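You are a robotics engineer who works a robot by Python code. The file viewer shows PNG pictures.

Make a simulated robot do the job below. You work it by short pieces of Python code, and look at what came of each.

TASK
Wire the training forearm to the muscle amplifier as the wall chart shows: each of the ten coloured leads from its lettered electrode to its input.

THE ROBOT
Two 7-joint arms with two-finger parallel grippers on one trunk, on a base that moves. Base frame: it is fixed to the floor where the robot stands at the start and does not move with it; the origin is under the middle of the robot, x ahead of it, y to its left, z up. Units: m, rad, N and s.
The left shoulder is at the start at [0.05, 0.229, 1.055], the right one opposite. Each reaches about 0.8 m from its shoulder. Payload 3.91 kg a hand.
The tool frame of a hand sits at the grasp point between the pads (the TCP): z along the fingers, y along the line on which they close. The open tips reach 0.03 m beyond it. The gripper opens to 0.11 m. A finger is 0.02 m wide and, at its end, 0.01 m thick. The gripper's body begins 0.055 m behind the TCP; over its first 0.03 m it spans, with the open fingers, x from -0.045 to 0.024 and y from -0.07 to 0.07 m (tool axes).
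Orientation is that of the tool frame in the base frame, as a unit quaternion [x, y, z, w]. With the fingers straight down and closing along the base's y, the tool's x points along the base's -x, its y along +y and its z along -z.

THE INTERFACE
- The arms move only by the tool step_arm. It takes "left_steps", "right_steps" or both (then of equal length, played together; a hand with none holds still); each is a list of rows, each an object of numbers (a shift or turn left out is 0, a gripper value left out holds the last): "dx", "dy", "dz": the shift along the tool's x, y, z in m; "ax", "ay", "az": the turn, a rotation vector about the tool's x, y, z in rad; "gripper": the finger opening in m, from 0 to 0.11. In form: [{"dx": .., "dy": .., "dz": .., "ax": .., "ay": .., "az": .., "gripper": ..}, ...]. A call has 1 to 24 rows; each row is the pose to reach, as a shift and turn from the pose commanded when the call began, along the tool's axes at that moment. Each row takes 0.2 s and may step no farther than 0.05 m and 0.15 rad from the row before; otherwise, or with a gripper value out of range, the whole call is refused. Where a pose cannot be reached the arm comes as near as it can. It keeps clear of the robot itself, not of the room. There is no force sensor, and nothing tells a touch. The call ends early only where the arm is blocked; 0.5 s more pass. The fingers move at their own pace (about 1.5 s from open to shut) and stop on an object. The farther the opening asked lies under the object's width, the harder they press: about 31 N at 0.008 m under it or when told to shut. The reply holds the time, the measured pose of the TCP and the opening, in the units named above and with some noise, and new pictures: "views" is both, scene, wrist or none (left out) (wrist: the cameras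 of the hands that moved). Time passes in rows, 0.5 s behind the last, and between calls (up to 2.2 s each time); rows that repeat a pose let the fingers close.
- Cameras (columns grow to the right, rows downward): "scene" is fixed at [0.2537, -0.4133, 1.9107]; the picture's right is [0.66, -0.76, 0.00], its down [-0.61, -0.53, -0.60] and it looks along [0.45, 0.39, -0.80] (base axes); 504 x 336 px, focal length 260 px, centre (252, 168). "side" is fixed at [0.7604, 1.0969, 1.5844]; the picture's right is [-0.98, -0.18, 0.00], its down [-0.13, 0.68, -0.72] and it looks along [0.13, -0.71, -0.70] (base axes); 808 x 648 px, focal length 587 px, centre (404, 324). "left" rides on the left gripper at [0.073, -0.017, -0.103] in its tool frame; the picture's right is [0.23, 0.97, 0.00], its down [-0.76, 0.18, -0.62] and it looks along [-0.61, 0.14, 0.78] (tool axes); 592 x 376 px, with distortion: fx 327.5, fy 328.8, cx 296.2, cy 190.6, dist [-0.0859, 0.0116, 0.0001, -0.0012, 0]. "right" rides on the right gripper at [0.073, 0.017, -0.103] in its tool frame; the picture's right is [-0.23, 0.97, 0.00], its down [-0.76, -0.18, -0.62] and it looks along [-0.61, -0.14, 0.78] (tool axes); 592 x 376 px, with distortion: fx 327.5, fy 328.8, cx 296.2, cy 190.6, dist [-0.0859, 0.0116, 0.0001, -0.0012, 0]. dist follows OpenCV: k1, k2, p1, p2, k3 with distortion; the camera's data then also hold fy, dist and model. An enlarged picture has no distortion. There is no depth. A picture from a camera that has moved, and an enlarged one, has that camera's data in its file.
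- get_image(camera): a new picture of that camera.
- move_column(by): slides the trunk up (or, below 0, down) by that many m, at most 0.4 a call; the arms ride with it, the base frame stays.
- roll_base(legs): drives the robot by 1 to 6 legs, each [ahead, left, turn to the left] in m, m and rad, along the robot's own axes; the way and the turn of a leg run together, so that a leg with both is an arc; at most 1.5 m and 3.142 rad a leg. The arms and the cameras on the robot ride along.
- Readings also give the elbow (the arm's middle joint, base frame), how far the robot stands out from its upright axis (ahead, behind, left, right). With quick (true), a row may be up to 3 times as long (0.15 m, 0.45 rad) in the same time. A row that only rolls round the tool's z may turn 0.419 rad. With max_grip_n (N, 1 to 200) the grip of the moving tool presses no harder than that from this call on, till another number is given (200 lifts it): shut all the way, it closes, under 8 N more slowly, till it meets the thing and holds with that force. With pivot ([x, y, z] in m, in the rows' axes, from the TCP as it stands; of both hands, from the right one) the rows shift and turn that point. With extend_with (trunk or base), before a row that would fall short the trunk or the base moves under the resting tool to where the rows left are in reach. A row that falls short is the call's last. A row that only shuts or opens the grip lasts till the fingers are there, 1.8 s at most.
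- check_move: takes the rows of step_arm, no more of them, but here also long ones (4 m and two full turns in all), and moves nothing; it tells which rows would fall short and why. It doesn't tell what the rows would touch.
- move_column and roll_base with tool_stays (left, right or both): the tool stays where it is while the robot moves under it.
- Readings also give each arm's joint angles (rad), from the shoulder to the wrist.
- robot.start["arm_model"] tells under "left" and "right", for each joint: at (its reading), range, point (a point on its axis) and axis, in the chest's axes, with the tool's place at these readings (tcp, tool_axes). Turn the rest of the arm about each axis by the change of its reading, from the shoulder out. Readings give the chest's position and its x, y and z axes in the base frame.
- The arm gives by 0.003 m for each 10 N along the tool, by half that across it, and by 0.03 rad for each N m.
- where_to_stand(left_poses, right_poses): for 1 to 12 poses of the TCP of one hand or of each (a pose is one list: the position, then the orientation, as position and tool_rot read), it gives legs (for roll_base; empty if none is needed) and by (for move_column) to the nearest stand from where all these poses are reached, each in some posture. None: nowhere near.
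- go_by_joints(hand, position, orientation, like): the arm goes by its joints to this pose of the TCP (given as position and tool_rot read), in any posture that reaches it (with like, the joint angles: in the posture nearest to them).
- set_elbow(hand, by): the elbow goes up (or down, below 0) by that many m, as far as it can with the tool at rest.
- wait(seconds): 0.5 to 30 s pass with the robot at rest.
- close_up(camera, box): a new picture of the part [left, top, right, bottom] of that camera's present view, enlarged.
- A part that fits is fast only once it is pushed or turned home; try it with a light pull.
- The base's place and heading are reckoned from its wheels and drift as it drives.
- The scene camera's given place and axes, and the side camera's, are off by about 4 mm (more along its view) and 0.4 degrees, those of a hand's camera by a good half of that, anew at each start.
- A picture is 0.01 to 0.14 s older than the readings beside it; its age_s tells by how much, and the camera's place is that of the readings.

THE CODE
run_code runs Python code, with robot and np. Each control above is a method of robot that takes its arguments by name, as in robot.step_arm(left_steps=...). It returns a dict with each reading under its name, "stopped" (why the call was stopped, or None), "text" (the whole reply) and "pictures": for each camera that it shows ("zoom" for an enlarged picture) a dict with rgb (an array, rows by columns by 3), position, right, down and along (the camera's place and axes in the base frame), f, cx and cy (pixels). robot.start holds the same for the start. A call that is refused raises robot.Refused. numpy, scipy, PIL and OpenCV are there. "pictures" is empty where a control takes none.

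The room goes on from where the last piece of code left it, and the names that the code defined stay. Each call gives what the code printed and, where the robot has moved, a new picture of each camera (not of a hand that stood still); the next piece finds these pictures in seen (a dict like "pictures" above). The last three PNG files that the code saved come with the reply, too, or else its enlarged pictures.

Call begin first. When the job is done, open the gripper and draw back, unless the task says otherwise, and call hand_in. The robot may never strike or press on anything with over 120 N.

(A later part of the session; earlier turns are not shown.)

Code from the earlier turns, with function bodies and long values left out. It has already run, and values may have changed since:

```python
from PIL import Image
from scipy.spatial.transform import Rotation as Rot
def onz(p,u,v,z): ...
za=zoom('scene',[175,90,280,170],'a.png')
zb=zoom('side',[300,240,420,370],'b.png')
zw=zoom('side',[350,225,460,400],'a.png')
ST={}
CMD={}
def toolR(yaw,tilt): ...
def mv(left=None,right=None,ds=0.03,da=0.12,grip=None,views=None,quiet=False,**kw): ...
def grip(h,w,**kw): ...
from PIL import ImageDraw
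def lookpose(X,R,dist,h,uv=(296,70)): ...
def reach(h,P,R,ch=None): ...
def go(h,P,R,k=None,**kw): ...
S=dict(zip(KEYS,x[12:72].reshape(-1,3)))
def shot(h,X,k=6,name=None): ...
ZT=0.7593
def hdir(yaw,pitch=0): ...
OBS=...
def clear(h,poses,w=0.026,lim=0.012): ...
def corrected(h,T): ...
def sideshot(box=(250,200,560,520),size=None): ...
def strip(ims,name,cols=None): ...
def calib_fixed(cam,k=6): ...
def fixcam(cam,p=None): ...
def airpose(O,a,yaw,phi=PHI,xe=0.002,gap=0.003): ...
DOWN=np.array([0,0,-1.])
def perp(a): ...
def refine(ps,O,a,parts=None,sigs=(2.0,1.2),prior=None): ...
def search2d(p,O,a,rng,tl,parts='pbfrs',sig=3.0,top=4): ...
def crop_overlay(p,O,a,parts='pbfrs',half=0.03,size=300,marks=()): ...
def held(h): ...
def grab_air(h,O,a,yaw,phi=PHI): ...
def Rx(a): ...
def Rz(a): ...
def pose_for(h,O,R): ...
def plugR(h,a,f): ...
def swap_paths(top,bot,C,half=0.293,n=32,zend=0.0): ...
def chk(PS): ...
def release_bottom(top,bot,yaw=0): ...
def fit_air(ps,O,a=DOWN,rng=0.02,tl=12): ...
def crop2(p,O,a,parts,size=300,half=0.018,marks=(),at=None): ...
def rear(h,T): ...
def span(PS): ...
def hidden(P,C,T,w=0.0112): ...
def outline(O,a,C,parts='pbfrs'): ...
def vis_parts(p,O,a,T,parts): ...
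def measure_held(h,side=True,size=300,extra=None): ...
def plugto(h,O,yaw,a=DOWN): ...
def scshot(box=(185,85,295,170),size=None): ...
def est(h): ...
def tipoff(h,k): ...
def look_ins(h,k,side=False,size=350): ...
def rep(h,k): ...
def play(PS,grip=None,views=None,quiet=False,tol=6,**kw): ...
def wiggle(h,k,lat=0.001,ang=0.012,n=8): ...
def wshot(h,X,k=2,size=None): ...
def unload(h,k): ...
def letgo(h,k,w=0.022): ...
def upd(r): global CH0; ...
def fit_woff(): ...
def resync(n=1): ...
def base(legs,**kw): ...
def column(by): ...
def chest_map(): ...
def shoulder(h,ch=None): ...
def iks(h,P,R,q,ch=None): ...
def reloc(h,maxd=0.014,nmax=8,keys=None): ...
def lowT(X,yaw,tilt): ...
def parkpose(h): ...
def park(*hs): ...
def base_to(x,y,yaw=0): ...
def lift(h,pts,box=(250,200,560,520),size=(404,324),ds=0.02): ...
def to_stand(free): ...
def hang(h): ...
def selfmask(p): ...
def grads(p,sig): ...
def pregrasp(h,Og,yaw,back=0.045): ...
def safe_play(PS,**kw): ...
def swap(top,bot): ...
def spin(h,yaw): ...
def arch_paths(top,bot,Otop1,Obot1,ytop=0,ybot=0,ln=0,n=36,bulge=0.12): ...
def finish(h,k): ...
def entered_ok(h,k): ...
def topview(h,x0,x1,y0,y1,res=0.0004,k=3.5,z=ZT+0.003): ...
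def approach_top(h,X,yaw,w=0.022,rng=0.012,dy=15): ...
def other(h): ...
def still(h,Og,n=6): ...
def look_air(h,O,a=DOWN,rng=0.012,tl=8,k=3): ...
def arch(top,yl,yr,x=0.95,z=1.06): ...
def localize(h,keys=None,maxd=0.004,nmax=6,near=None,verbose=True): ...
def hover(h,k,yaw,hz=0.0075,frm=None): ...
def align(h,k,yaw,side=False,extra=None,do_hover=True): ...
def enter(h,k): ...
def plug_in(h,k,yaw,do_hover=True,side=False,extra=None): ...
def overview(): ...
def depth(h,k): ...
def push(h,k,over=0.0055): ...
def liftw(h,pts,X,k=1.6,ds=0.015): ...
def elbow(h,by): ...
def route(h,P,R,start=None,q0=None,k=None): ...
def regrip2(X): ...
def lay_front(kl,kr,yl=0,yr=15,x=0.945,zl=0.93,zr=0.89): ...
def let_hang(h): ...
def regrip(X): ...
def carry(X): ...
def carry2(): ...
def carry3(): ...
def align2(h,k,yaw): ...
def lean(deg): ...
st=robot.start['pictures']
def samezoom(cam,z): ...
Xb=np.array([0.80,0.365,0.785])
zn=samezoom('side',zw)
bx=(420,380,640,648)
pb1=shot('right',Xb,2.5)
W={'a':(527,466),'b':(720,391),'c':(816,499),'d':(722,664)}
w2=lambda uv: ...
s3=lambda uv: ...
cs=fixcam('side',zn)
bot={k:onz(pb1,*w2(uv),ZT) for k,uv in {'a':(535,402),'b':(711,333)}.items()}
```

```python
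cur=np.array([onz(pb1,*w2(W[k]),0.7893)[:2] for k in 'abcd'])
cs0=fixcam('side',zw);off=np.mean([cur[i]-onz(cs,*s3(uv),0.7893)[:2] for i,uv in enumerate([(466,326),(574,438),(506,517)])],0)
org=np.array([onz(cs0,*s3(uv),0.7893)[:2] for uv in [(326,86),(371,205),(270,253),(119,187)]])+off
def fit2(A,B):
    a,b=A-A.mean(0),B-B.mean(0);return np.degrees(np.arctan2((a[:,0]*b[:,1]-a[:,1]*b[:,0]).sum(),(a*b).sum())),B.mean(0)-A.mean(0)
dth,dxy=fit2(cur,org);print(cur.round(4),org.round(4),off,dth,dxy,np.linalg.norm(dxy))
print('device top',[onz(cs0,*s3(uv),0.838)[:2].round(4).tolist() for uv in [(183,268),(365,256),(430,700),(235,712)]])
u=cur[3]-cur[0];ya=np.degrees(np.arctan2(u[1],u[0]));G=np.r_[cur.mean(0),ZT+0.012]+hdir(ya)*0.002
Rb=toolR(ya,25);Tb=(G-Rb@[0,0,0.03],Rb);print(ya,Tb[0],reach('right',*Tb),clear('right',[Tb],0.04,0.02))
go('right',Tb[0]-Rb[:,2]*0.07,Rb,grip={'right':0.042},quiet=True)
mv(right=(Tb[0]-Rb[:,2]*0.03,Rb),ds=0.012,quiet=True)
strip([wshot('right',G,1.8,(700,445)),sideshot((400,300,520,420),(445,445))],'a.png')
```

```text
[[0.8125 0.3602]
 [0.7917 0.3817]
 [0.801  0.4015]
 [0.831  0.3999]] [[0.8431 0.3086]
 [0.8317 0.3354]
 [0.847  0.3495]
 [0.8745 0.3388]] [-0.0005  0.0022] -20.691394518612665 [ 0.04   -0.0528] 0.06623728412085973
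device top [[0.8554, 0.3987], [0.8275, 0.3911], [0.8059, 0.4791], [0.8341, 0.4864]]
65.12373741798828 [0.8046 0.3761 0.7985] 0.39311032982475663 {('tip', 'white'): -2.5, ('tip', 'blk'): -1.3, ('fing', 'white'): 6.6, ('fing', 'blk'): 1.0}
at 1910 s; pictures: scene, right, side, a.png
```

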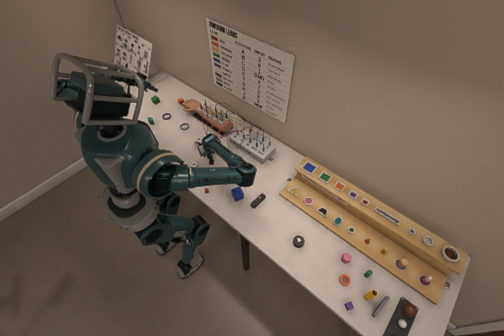

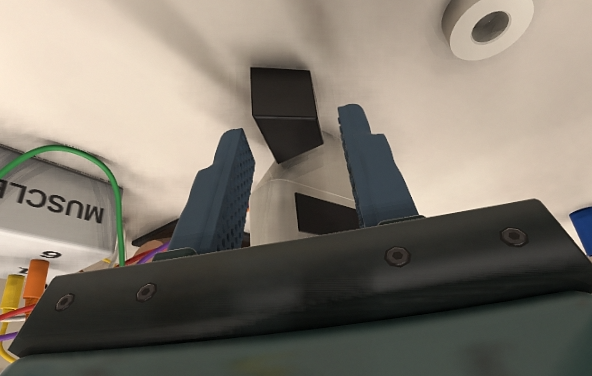

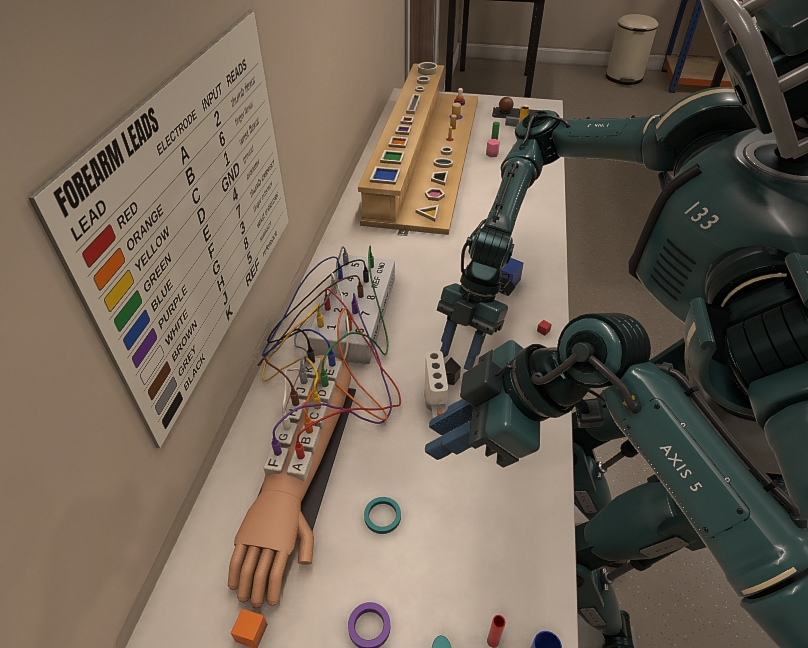

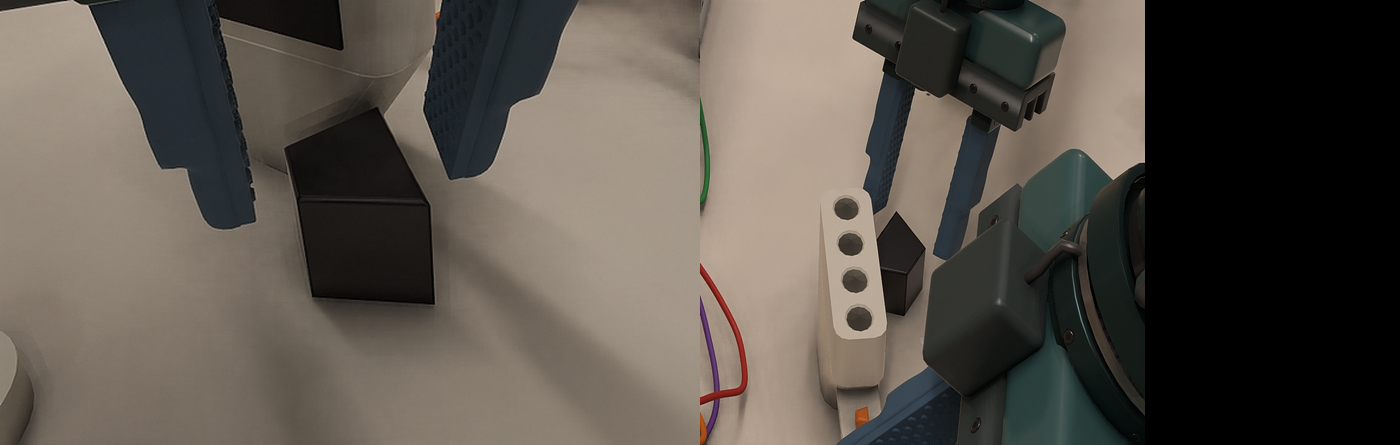

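```python
mv(right=corrected('right',Tb),ds=0.005,quiet=True);print(((est('right')[0]-Tb[0])*1000).round(1))
ims=[wshot('right',G,1.8,(600,381))]
grip('right',0.022,quiet=True);print(ST['right_width']);ims.append(wshot('right',G,1.8,(600,381)))
P0,R0=CMD['right']
mv(right=[(P0+[0,0,0.003]-hdir(ya)*0.004,R0),(P0+[0,0,0.006]-hdir(ya)*0.025,R0)],ds=0.005,quiet=True);print(ST['right_width'])
ims.append(sideshot((400,300,520,420),(381,381)));strip(ims,'a.png')
```

```text
[ 0.2 -1.4  1.3]
0.0269
0.0269
at 1914 s; pictures: scene, right, side, a.png
```

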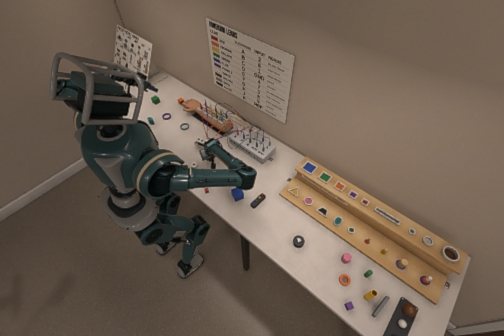

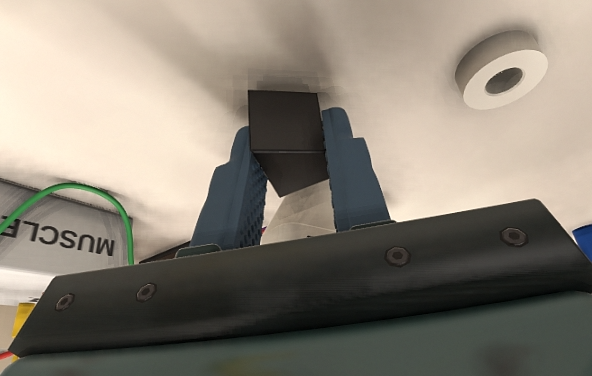

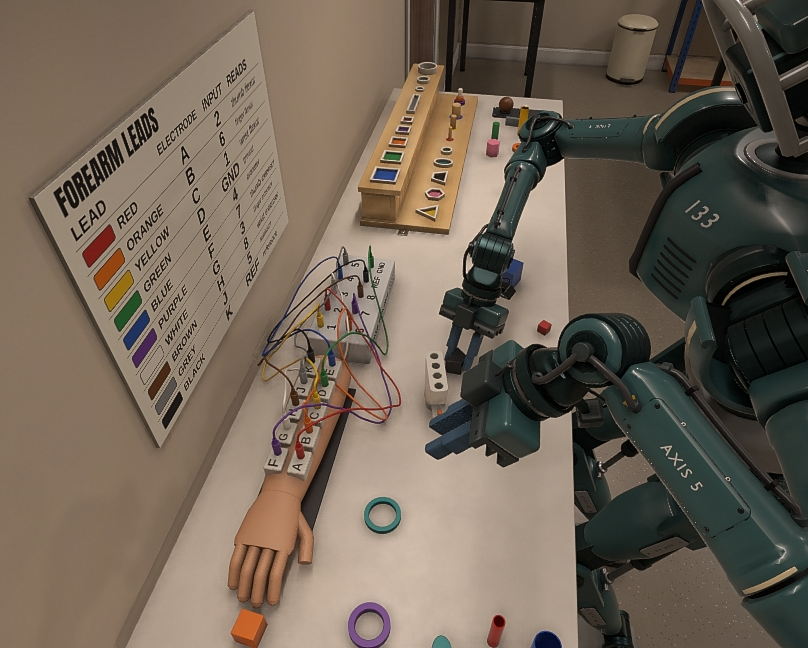

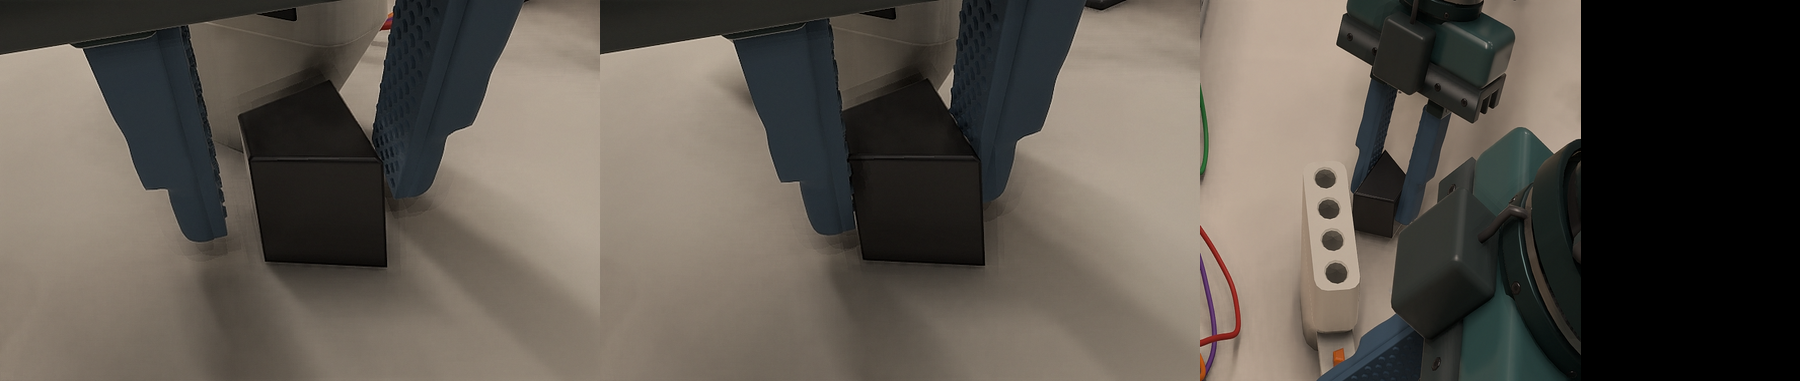

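```python
Q=Rot.from_euler('z',dth,degrees=True).as_matrix();c0=np.r_[cur.mean(0),0];c1=np.r_[org.mean(0),0]
P1=Q@(P0-c0)+c1;R1=Q@R0
OBS.pop('blk');print(clear('right',[(P1,R1)],0.045,0.03))
mv(right=[(P1+[-0.025,0,0.008],R1),(P1+[0,0,0.007],R1)],ds=0.008,quiet=True)
mv(right=(P1+[0,0,-0.0008],R1),ds=0.002,quiet=True);print(((est('right')[0]-P1)*1000).round(1))
grip('right',0.044,quiet=True)
mv(right=(P1-R1[:,2]*0.07,R1),ds=0.012,quiet=True)
go('right',[0.80,0.20,1.02],toolR(20,25),quiet=True);park('right')
zn=samezoom('side',zw)
strip([Image.fromarray(zw['rgb']).crop((400,250,808,648)),Image.fromarray(zn['rgb']).crop((400,250,808,648))],'a.png')
```

```text
{('tip', 'white'): 22.2, ('fing', 'white'): 24.9, ('rail', 'white'): 26.5}
[-1.2 -0.  -0.5]
at 1922 s; pictures: scene, right, side, a.png
```

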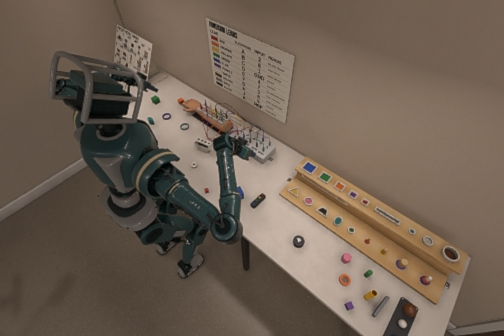

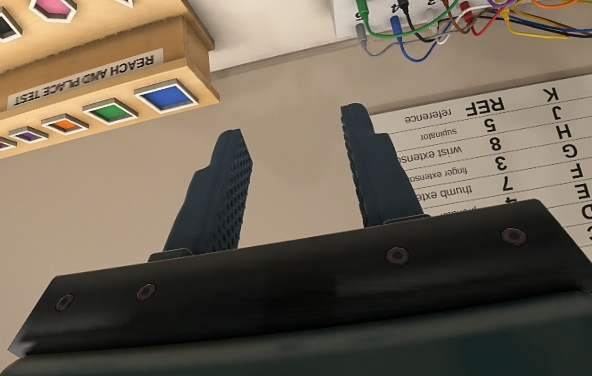

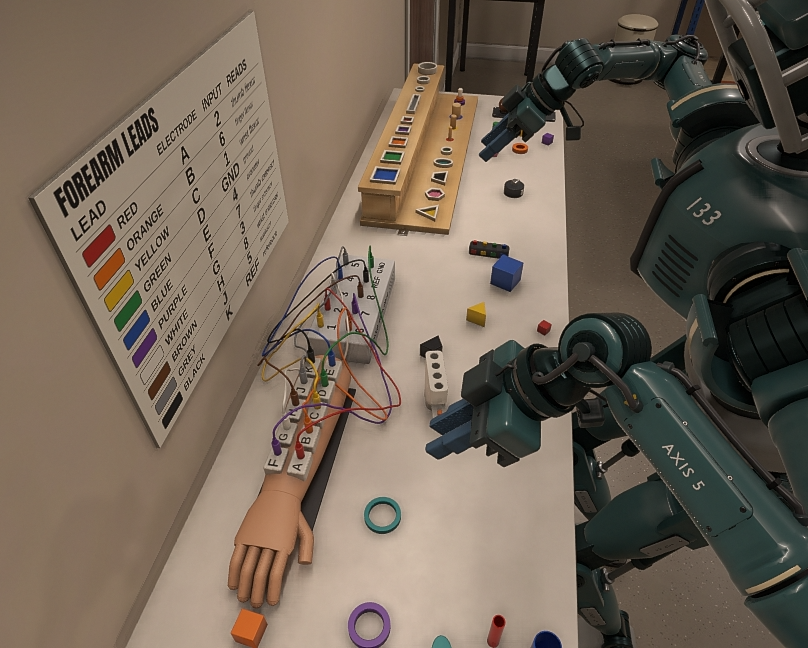

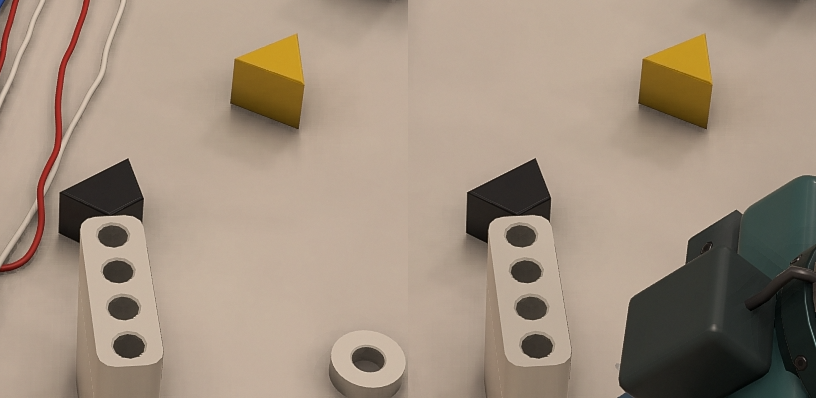

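```python
def tag(im,t):
    im=im.rotate(0);ImageDraw.Draw(im).text((4,4),t,fill='yellow');return im
go('right',*lookpose(np.array([1.03,0.25,0.825]),toolR(3,38),0.30,'right',(296,45)),grip={'right':0.11},quiet=True);print(CMD['right'][0])
ims=[]
for k in ['1','2','3','4','5','6','7','8','REF','GND']:
    p=shot('right',S[k]+[0,0,0.015],6);ims.append(tag(crop2(p,S[k],DOWN,'bfs',300,0.028,at=S[k]+[0,0,0.015]),k))
strip(ims,'a.png',5)
Image.fromarray(shot('right',[1.03,0.25,0.85],1.5)['rgb']).rotate(180).resize((1036,665),Image.LANCZOS).save('b.png');park('right')
```

```text
[0.9126 0.2432 0.9717]
at 1927 s; pictures: scene, right, side, a.png, b.png
```

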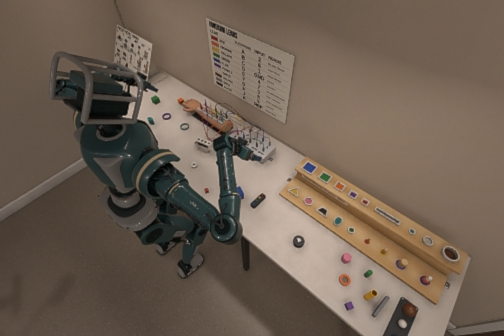

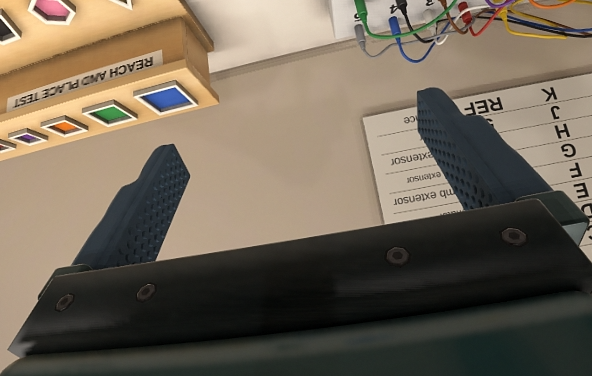

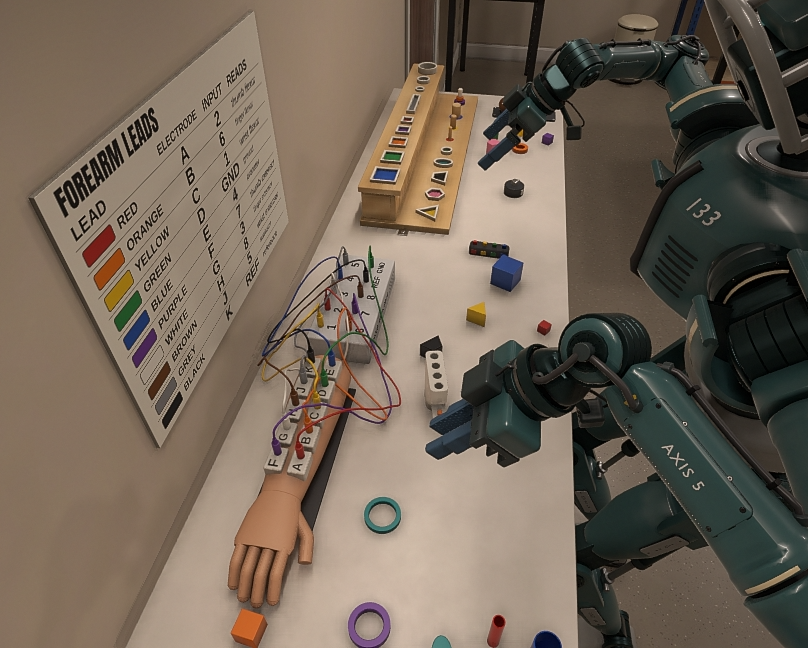

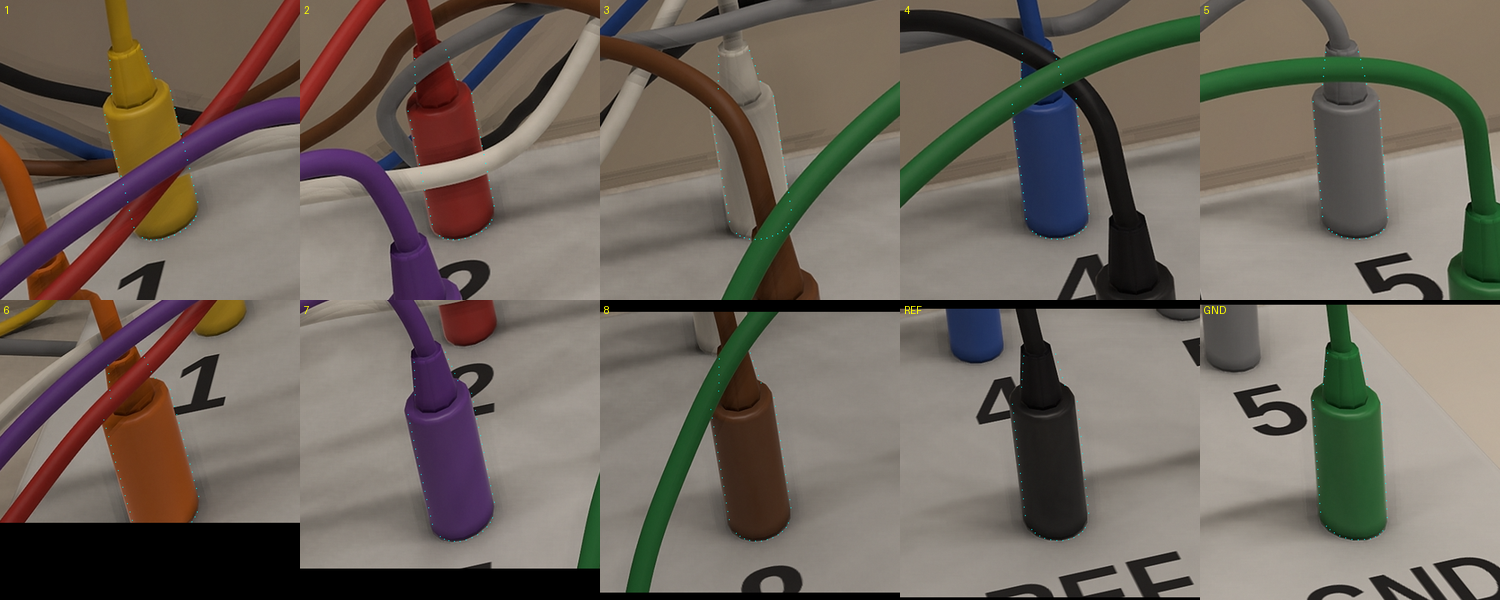

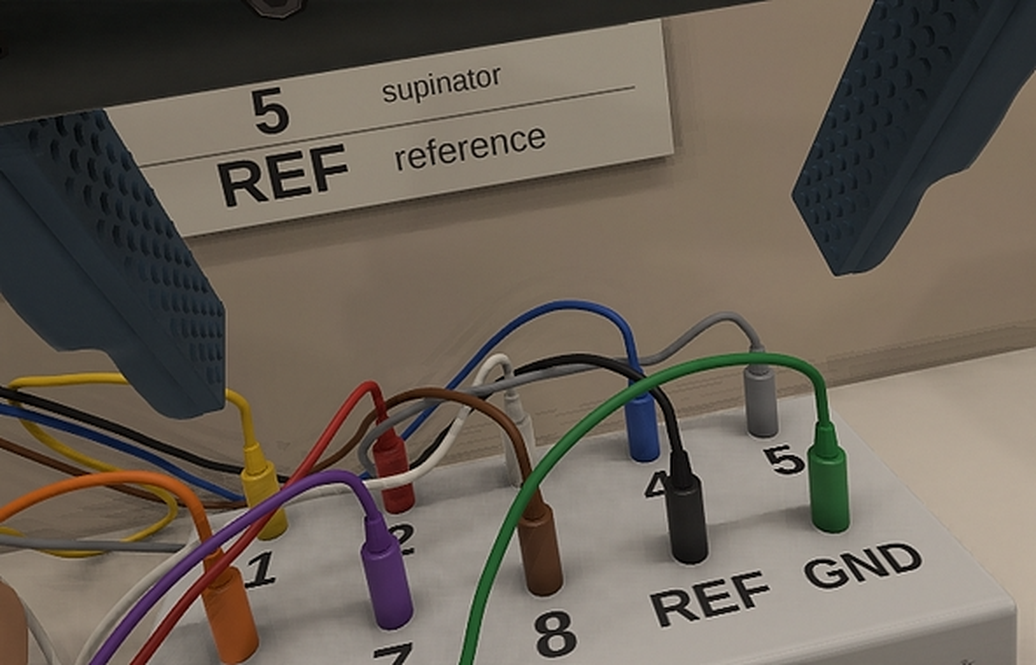

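```python
go('left',*lookpose(np.array([1.02,0.555,0.855]),toolR(-3,32),0.30,'left',(296,62)),grip={'left':0.11},quiet=True);print(CMD['left'][0])
ims=[]
for k in 'FGHJKABCDE':
    p=shot('left',S[k]+[0,0,0.015],6);ims.append(tag(crop2(p,S[k],DOWN,'bfs',300,0.028,at=S[k]+[0,0,0.015]),k))
strip(ims,'a.png',5)
Image.fromarray(shot('left',[1.02,0.555,0.87],1.5)['rgb']).rotate(180).resize((1036,665),Image.LANCZOS).save('b.png');park('left')
```

```text
[0.9082 0.5564 1.0049]
at 1931 s; pictures: scene, left, side, a.png, b.png
```

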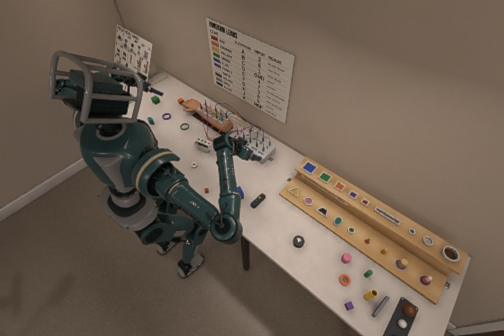

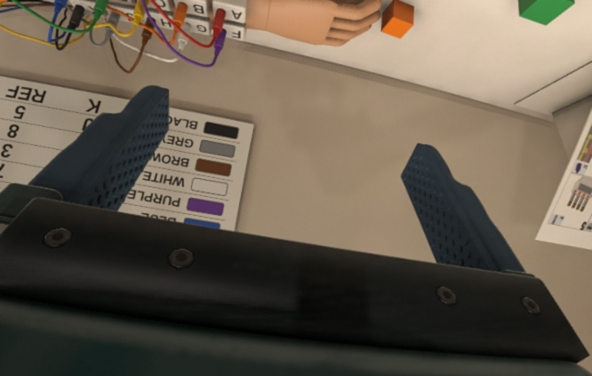

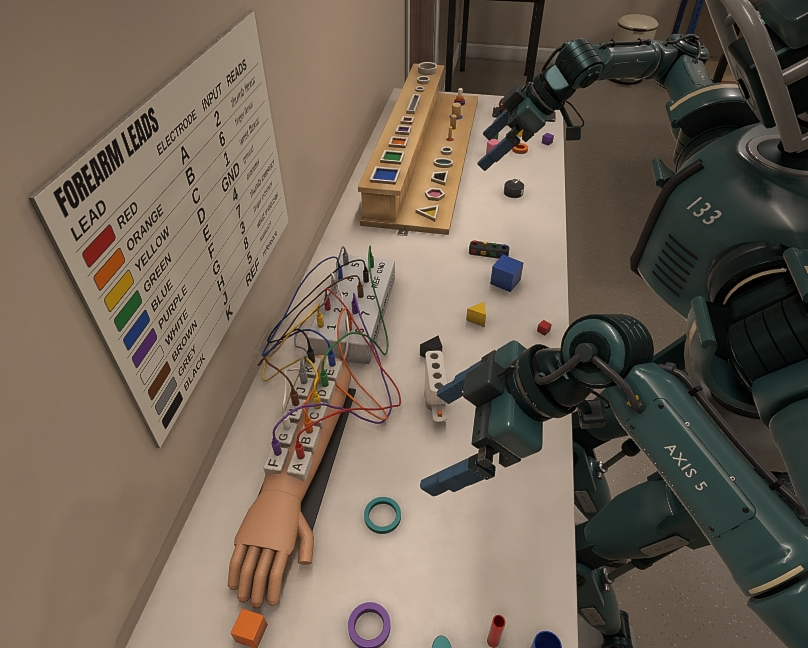

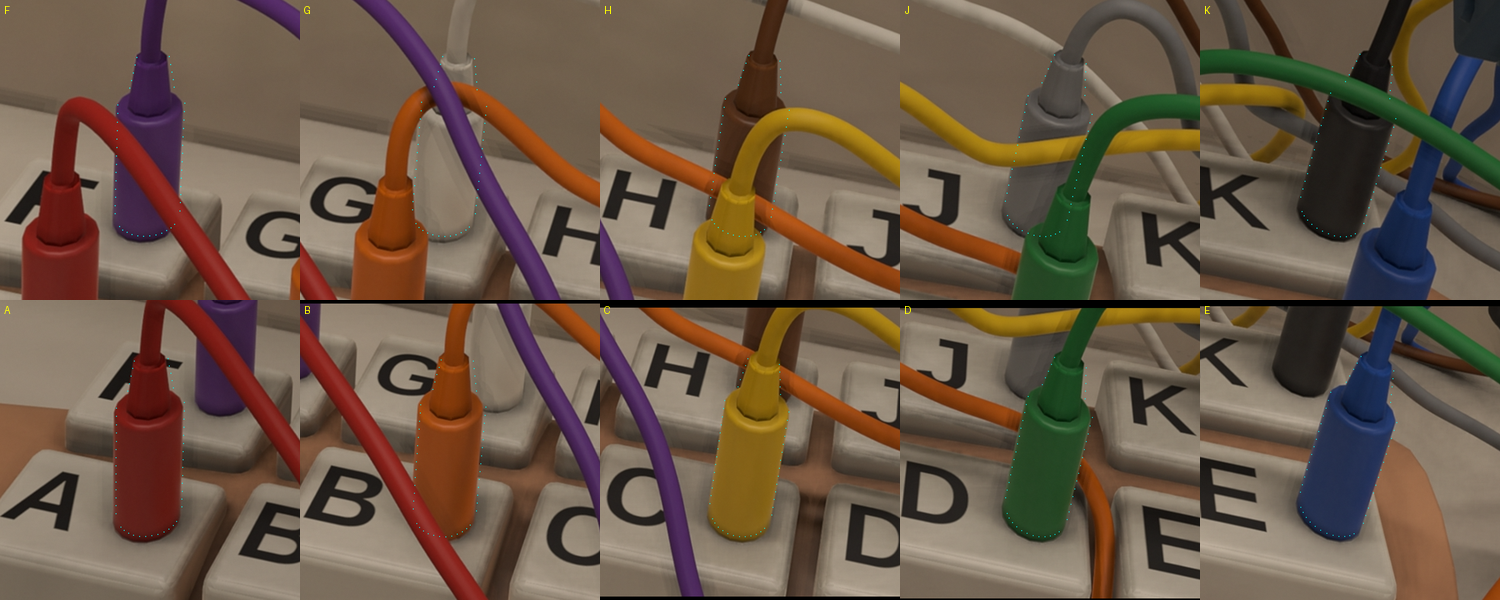

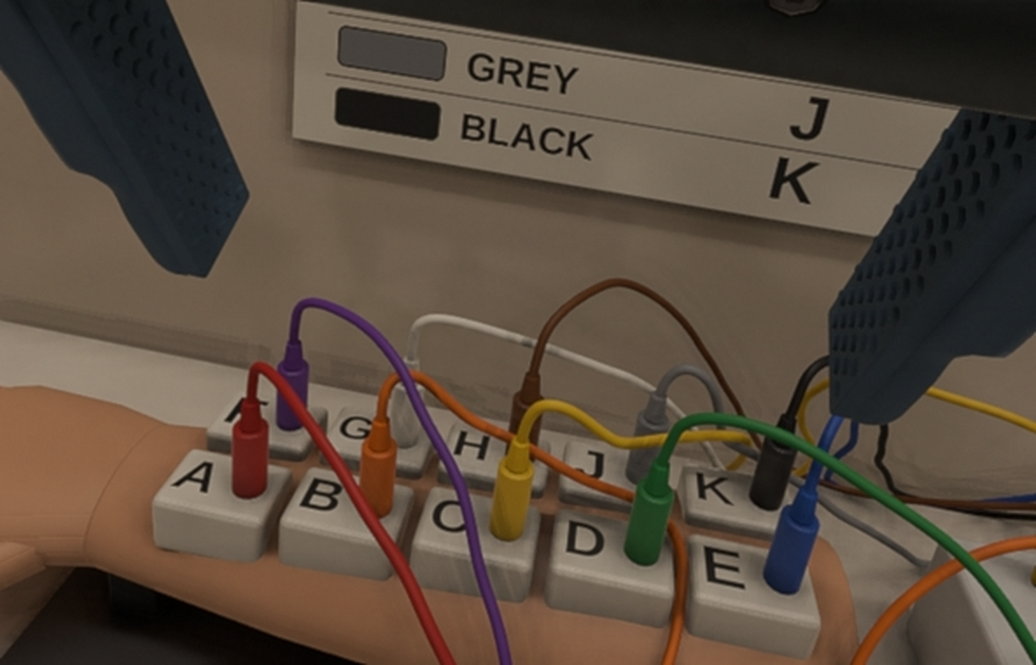

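```python
base_to(0.05,0.40);upd(robot.wait(seconds=3))
st=robot.start['pictures'];now={c:robot.get_image(camera=c)['pictures'][c] for c in('side','scene')}
a=[Image.fromarray(p['side']['rgb']).crop((200,50,620,648)).resize((630,897),Image.LANCZOS) for p in(st,now)]
d=np.abs(st['side']['rgb'].astype(int)-now['side']['rgb']).max(2);a.append(Image.fromarray(np.clip(d*3,0,255).astype(np.uint8)).convert('RGB').crop((200,50,620,648)).resize((630,897)))
strip(a,'a.png')
b=[Image.fromarray(p['scene']['rgb']).crop((50,20,480,336)).resize((860,632),Image.LANCZOS) for p in(st,now)];strip(b,'b.png')
p=robot.close_up(camera='scene',box=[195,10,305,130])['pictures']['zoom'];q=sideshot((20,0,300,455))
strip([Image.fromarray(p['rgb']).resize((900,600),Image.LANCZOS),q],'c.png');print(ST['left_width'],ST['right_width'])
```

```text
base [0.0591, 0.405, -0.04] [0.0579, 0.406, 1.159]
0.11 0.1098
at 1937 s; pictures: scene, right, left, side, a.png, b.png, c.png
```

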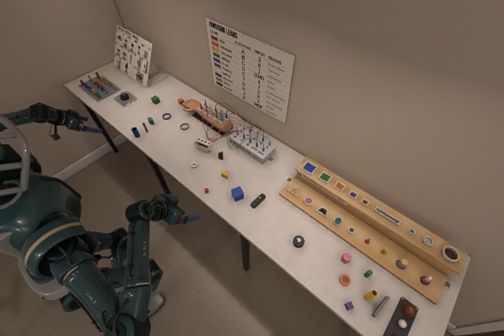

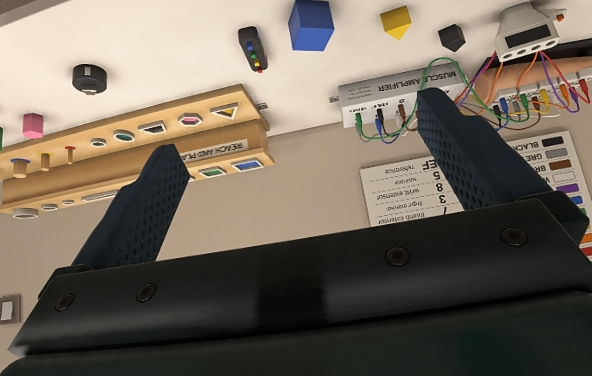

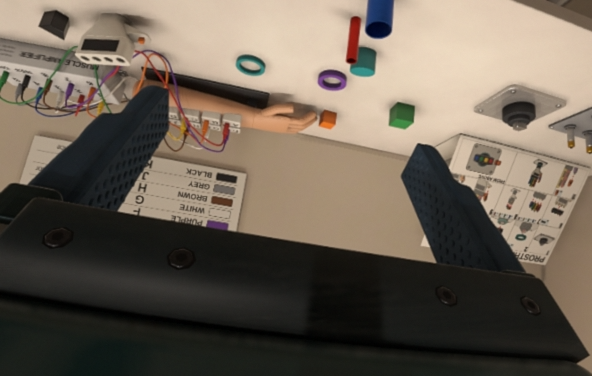

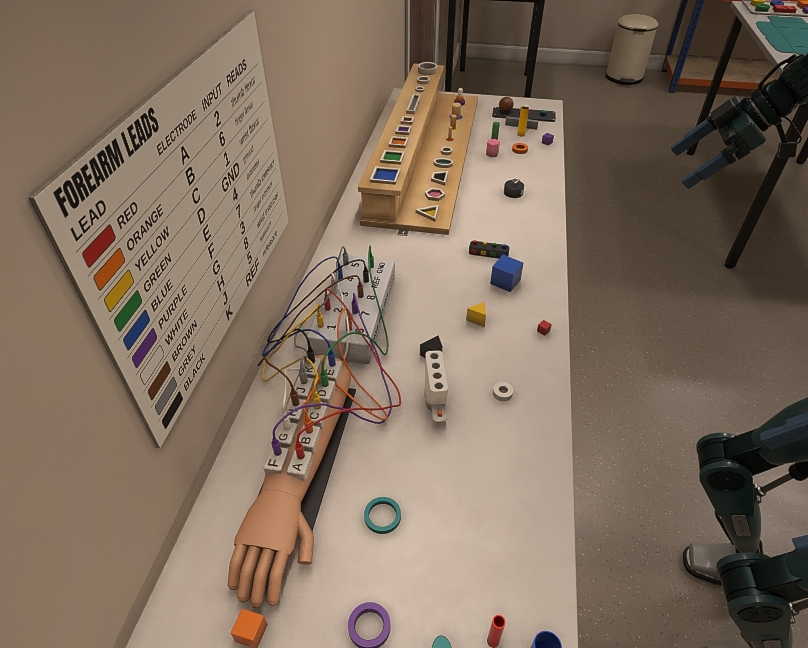

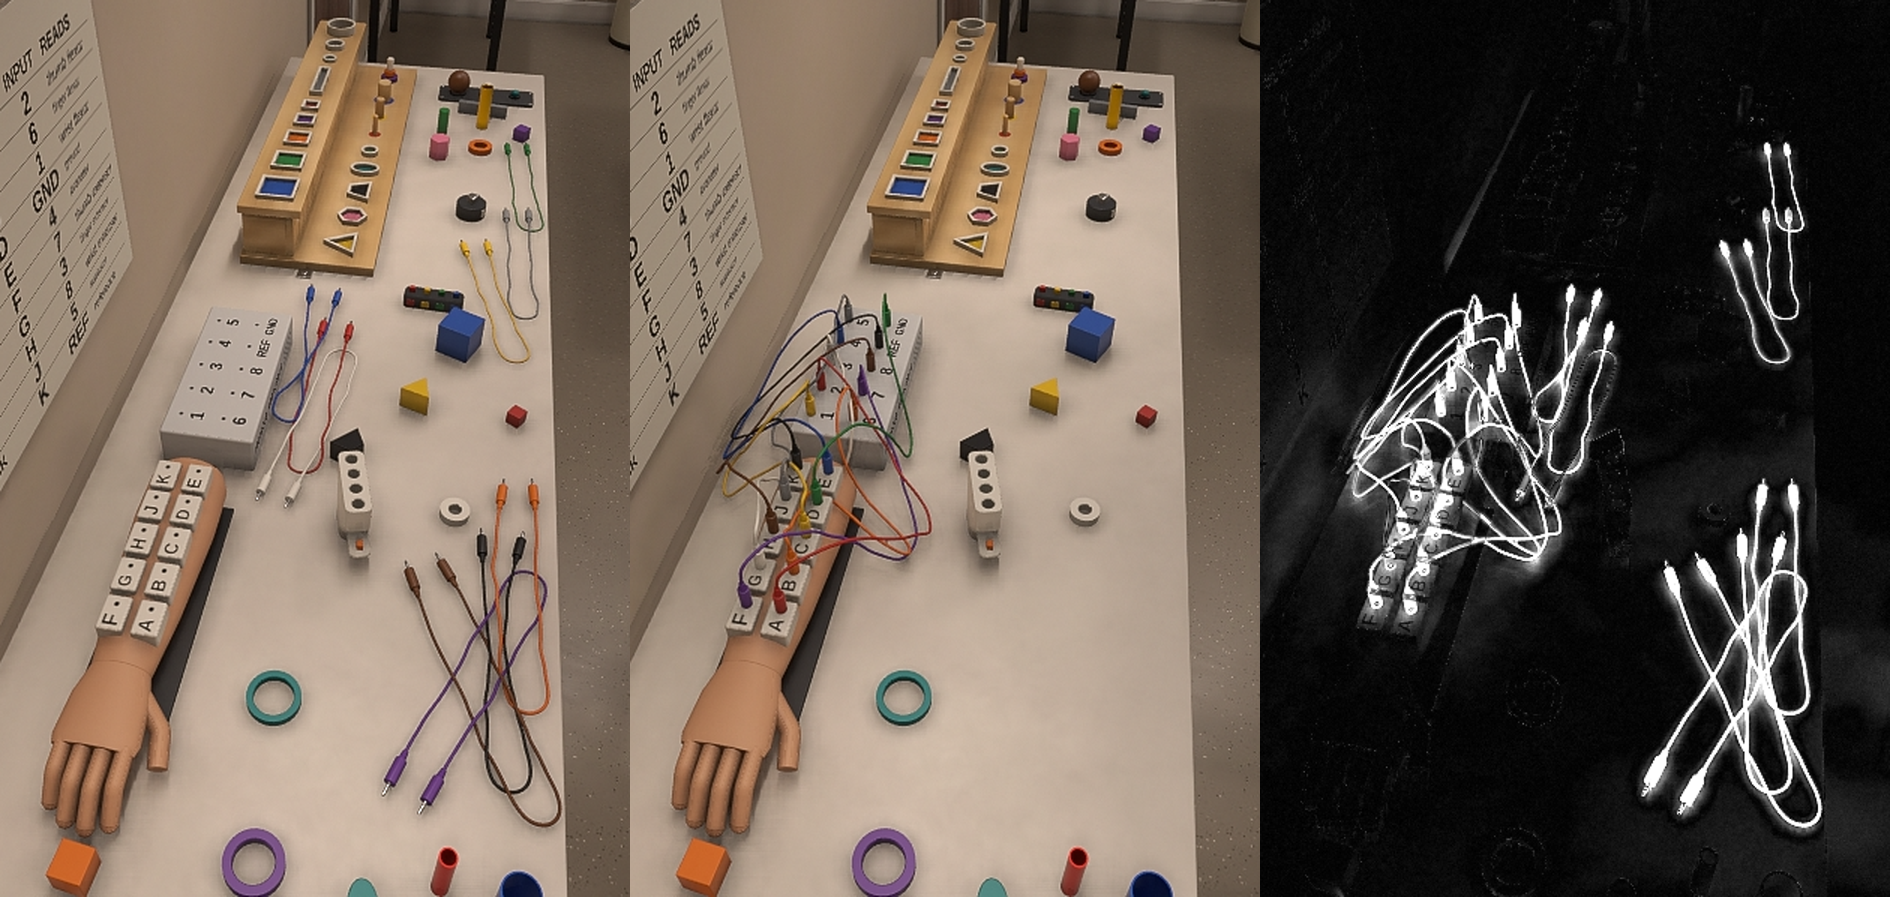

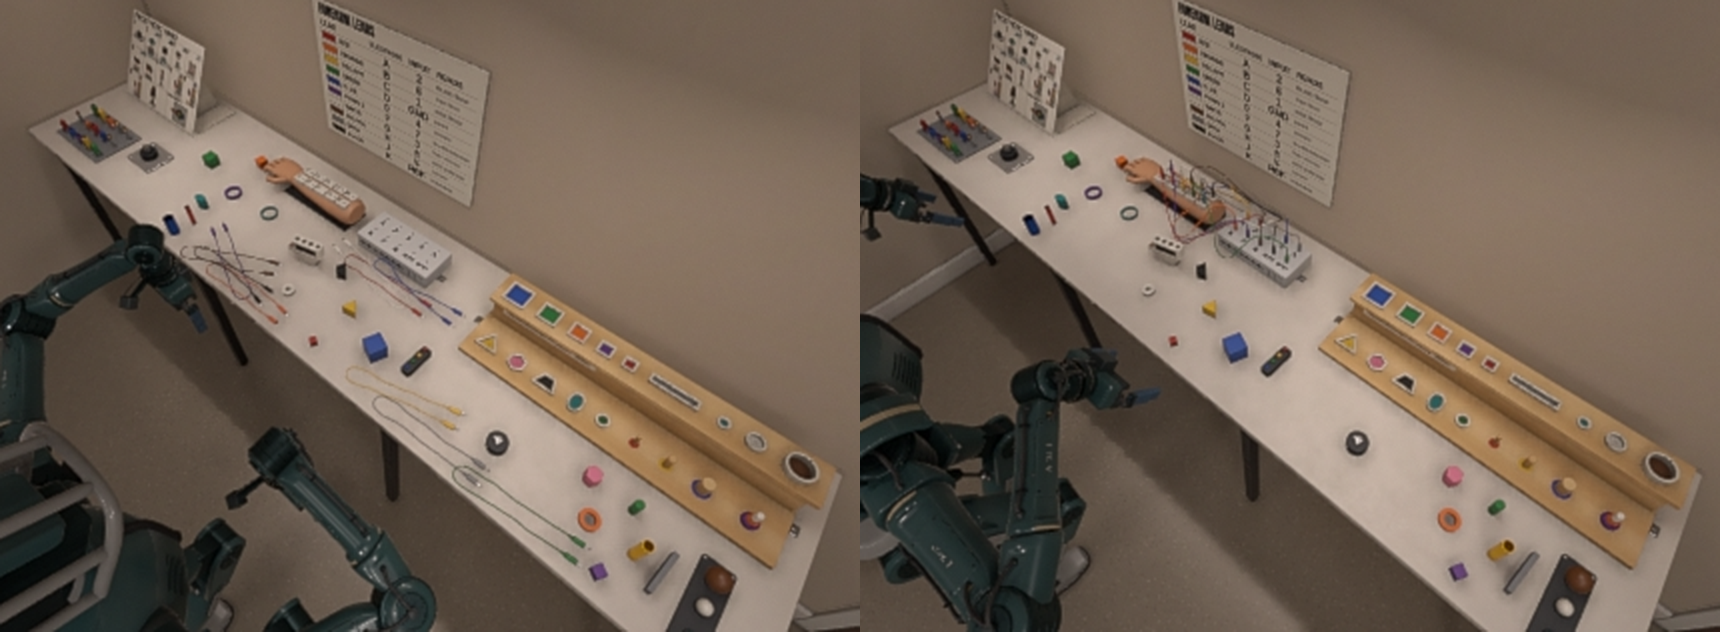

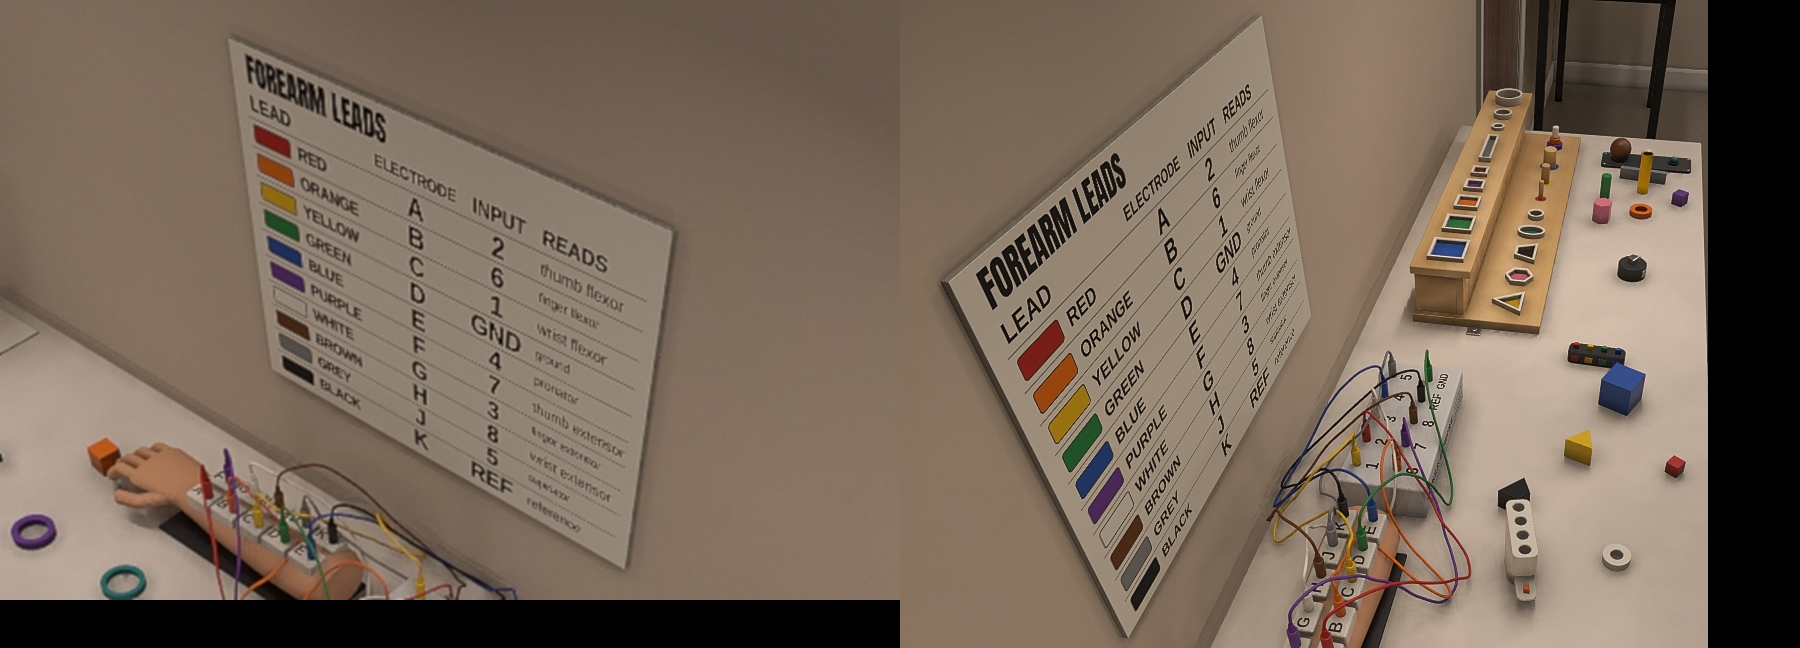

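Request:
hand_in()

```text
Handed in.
```

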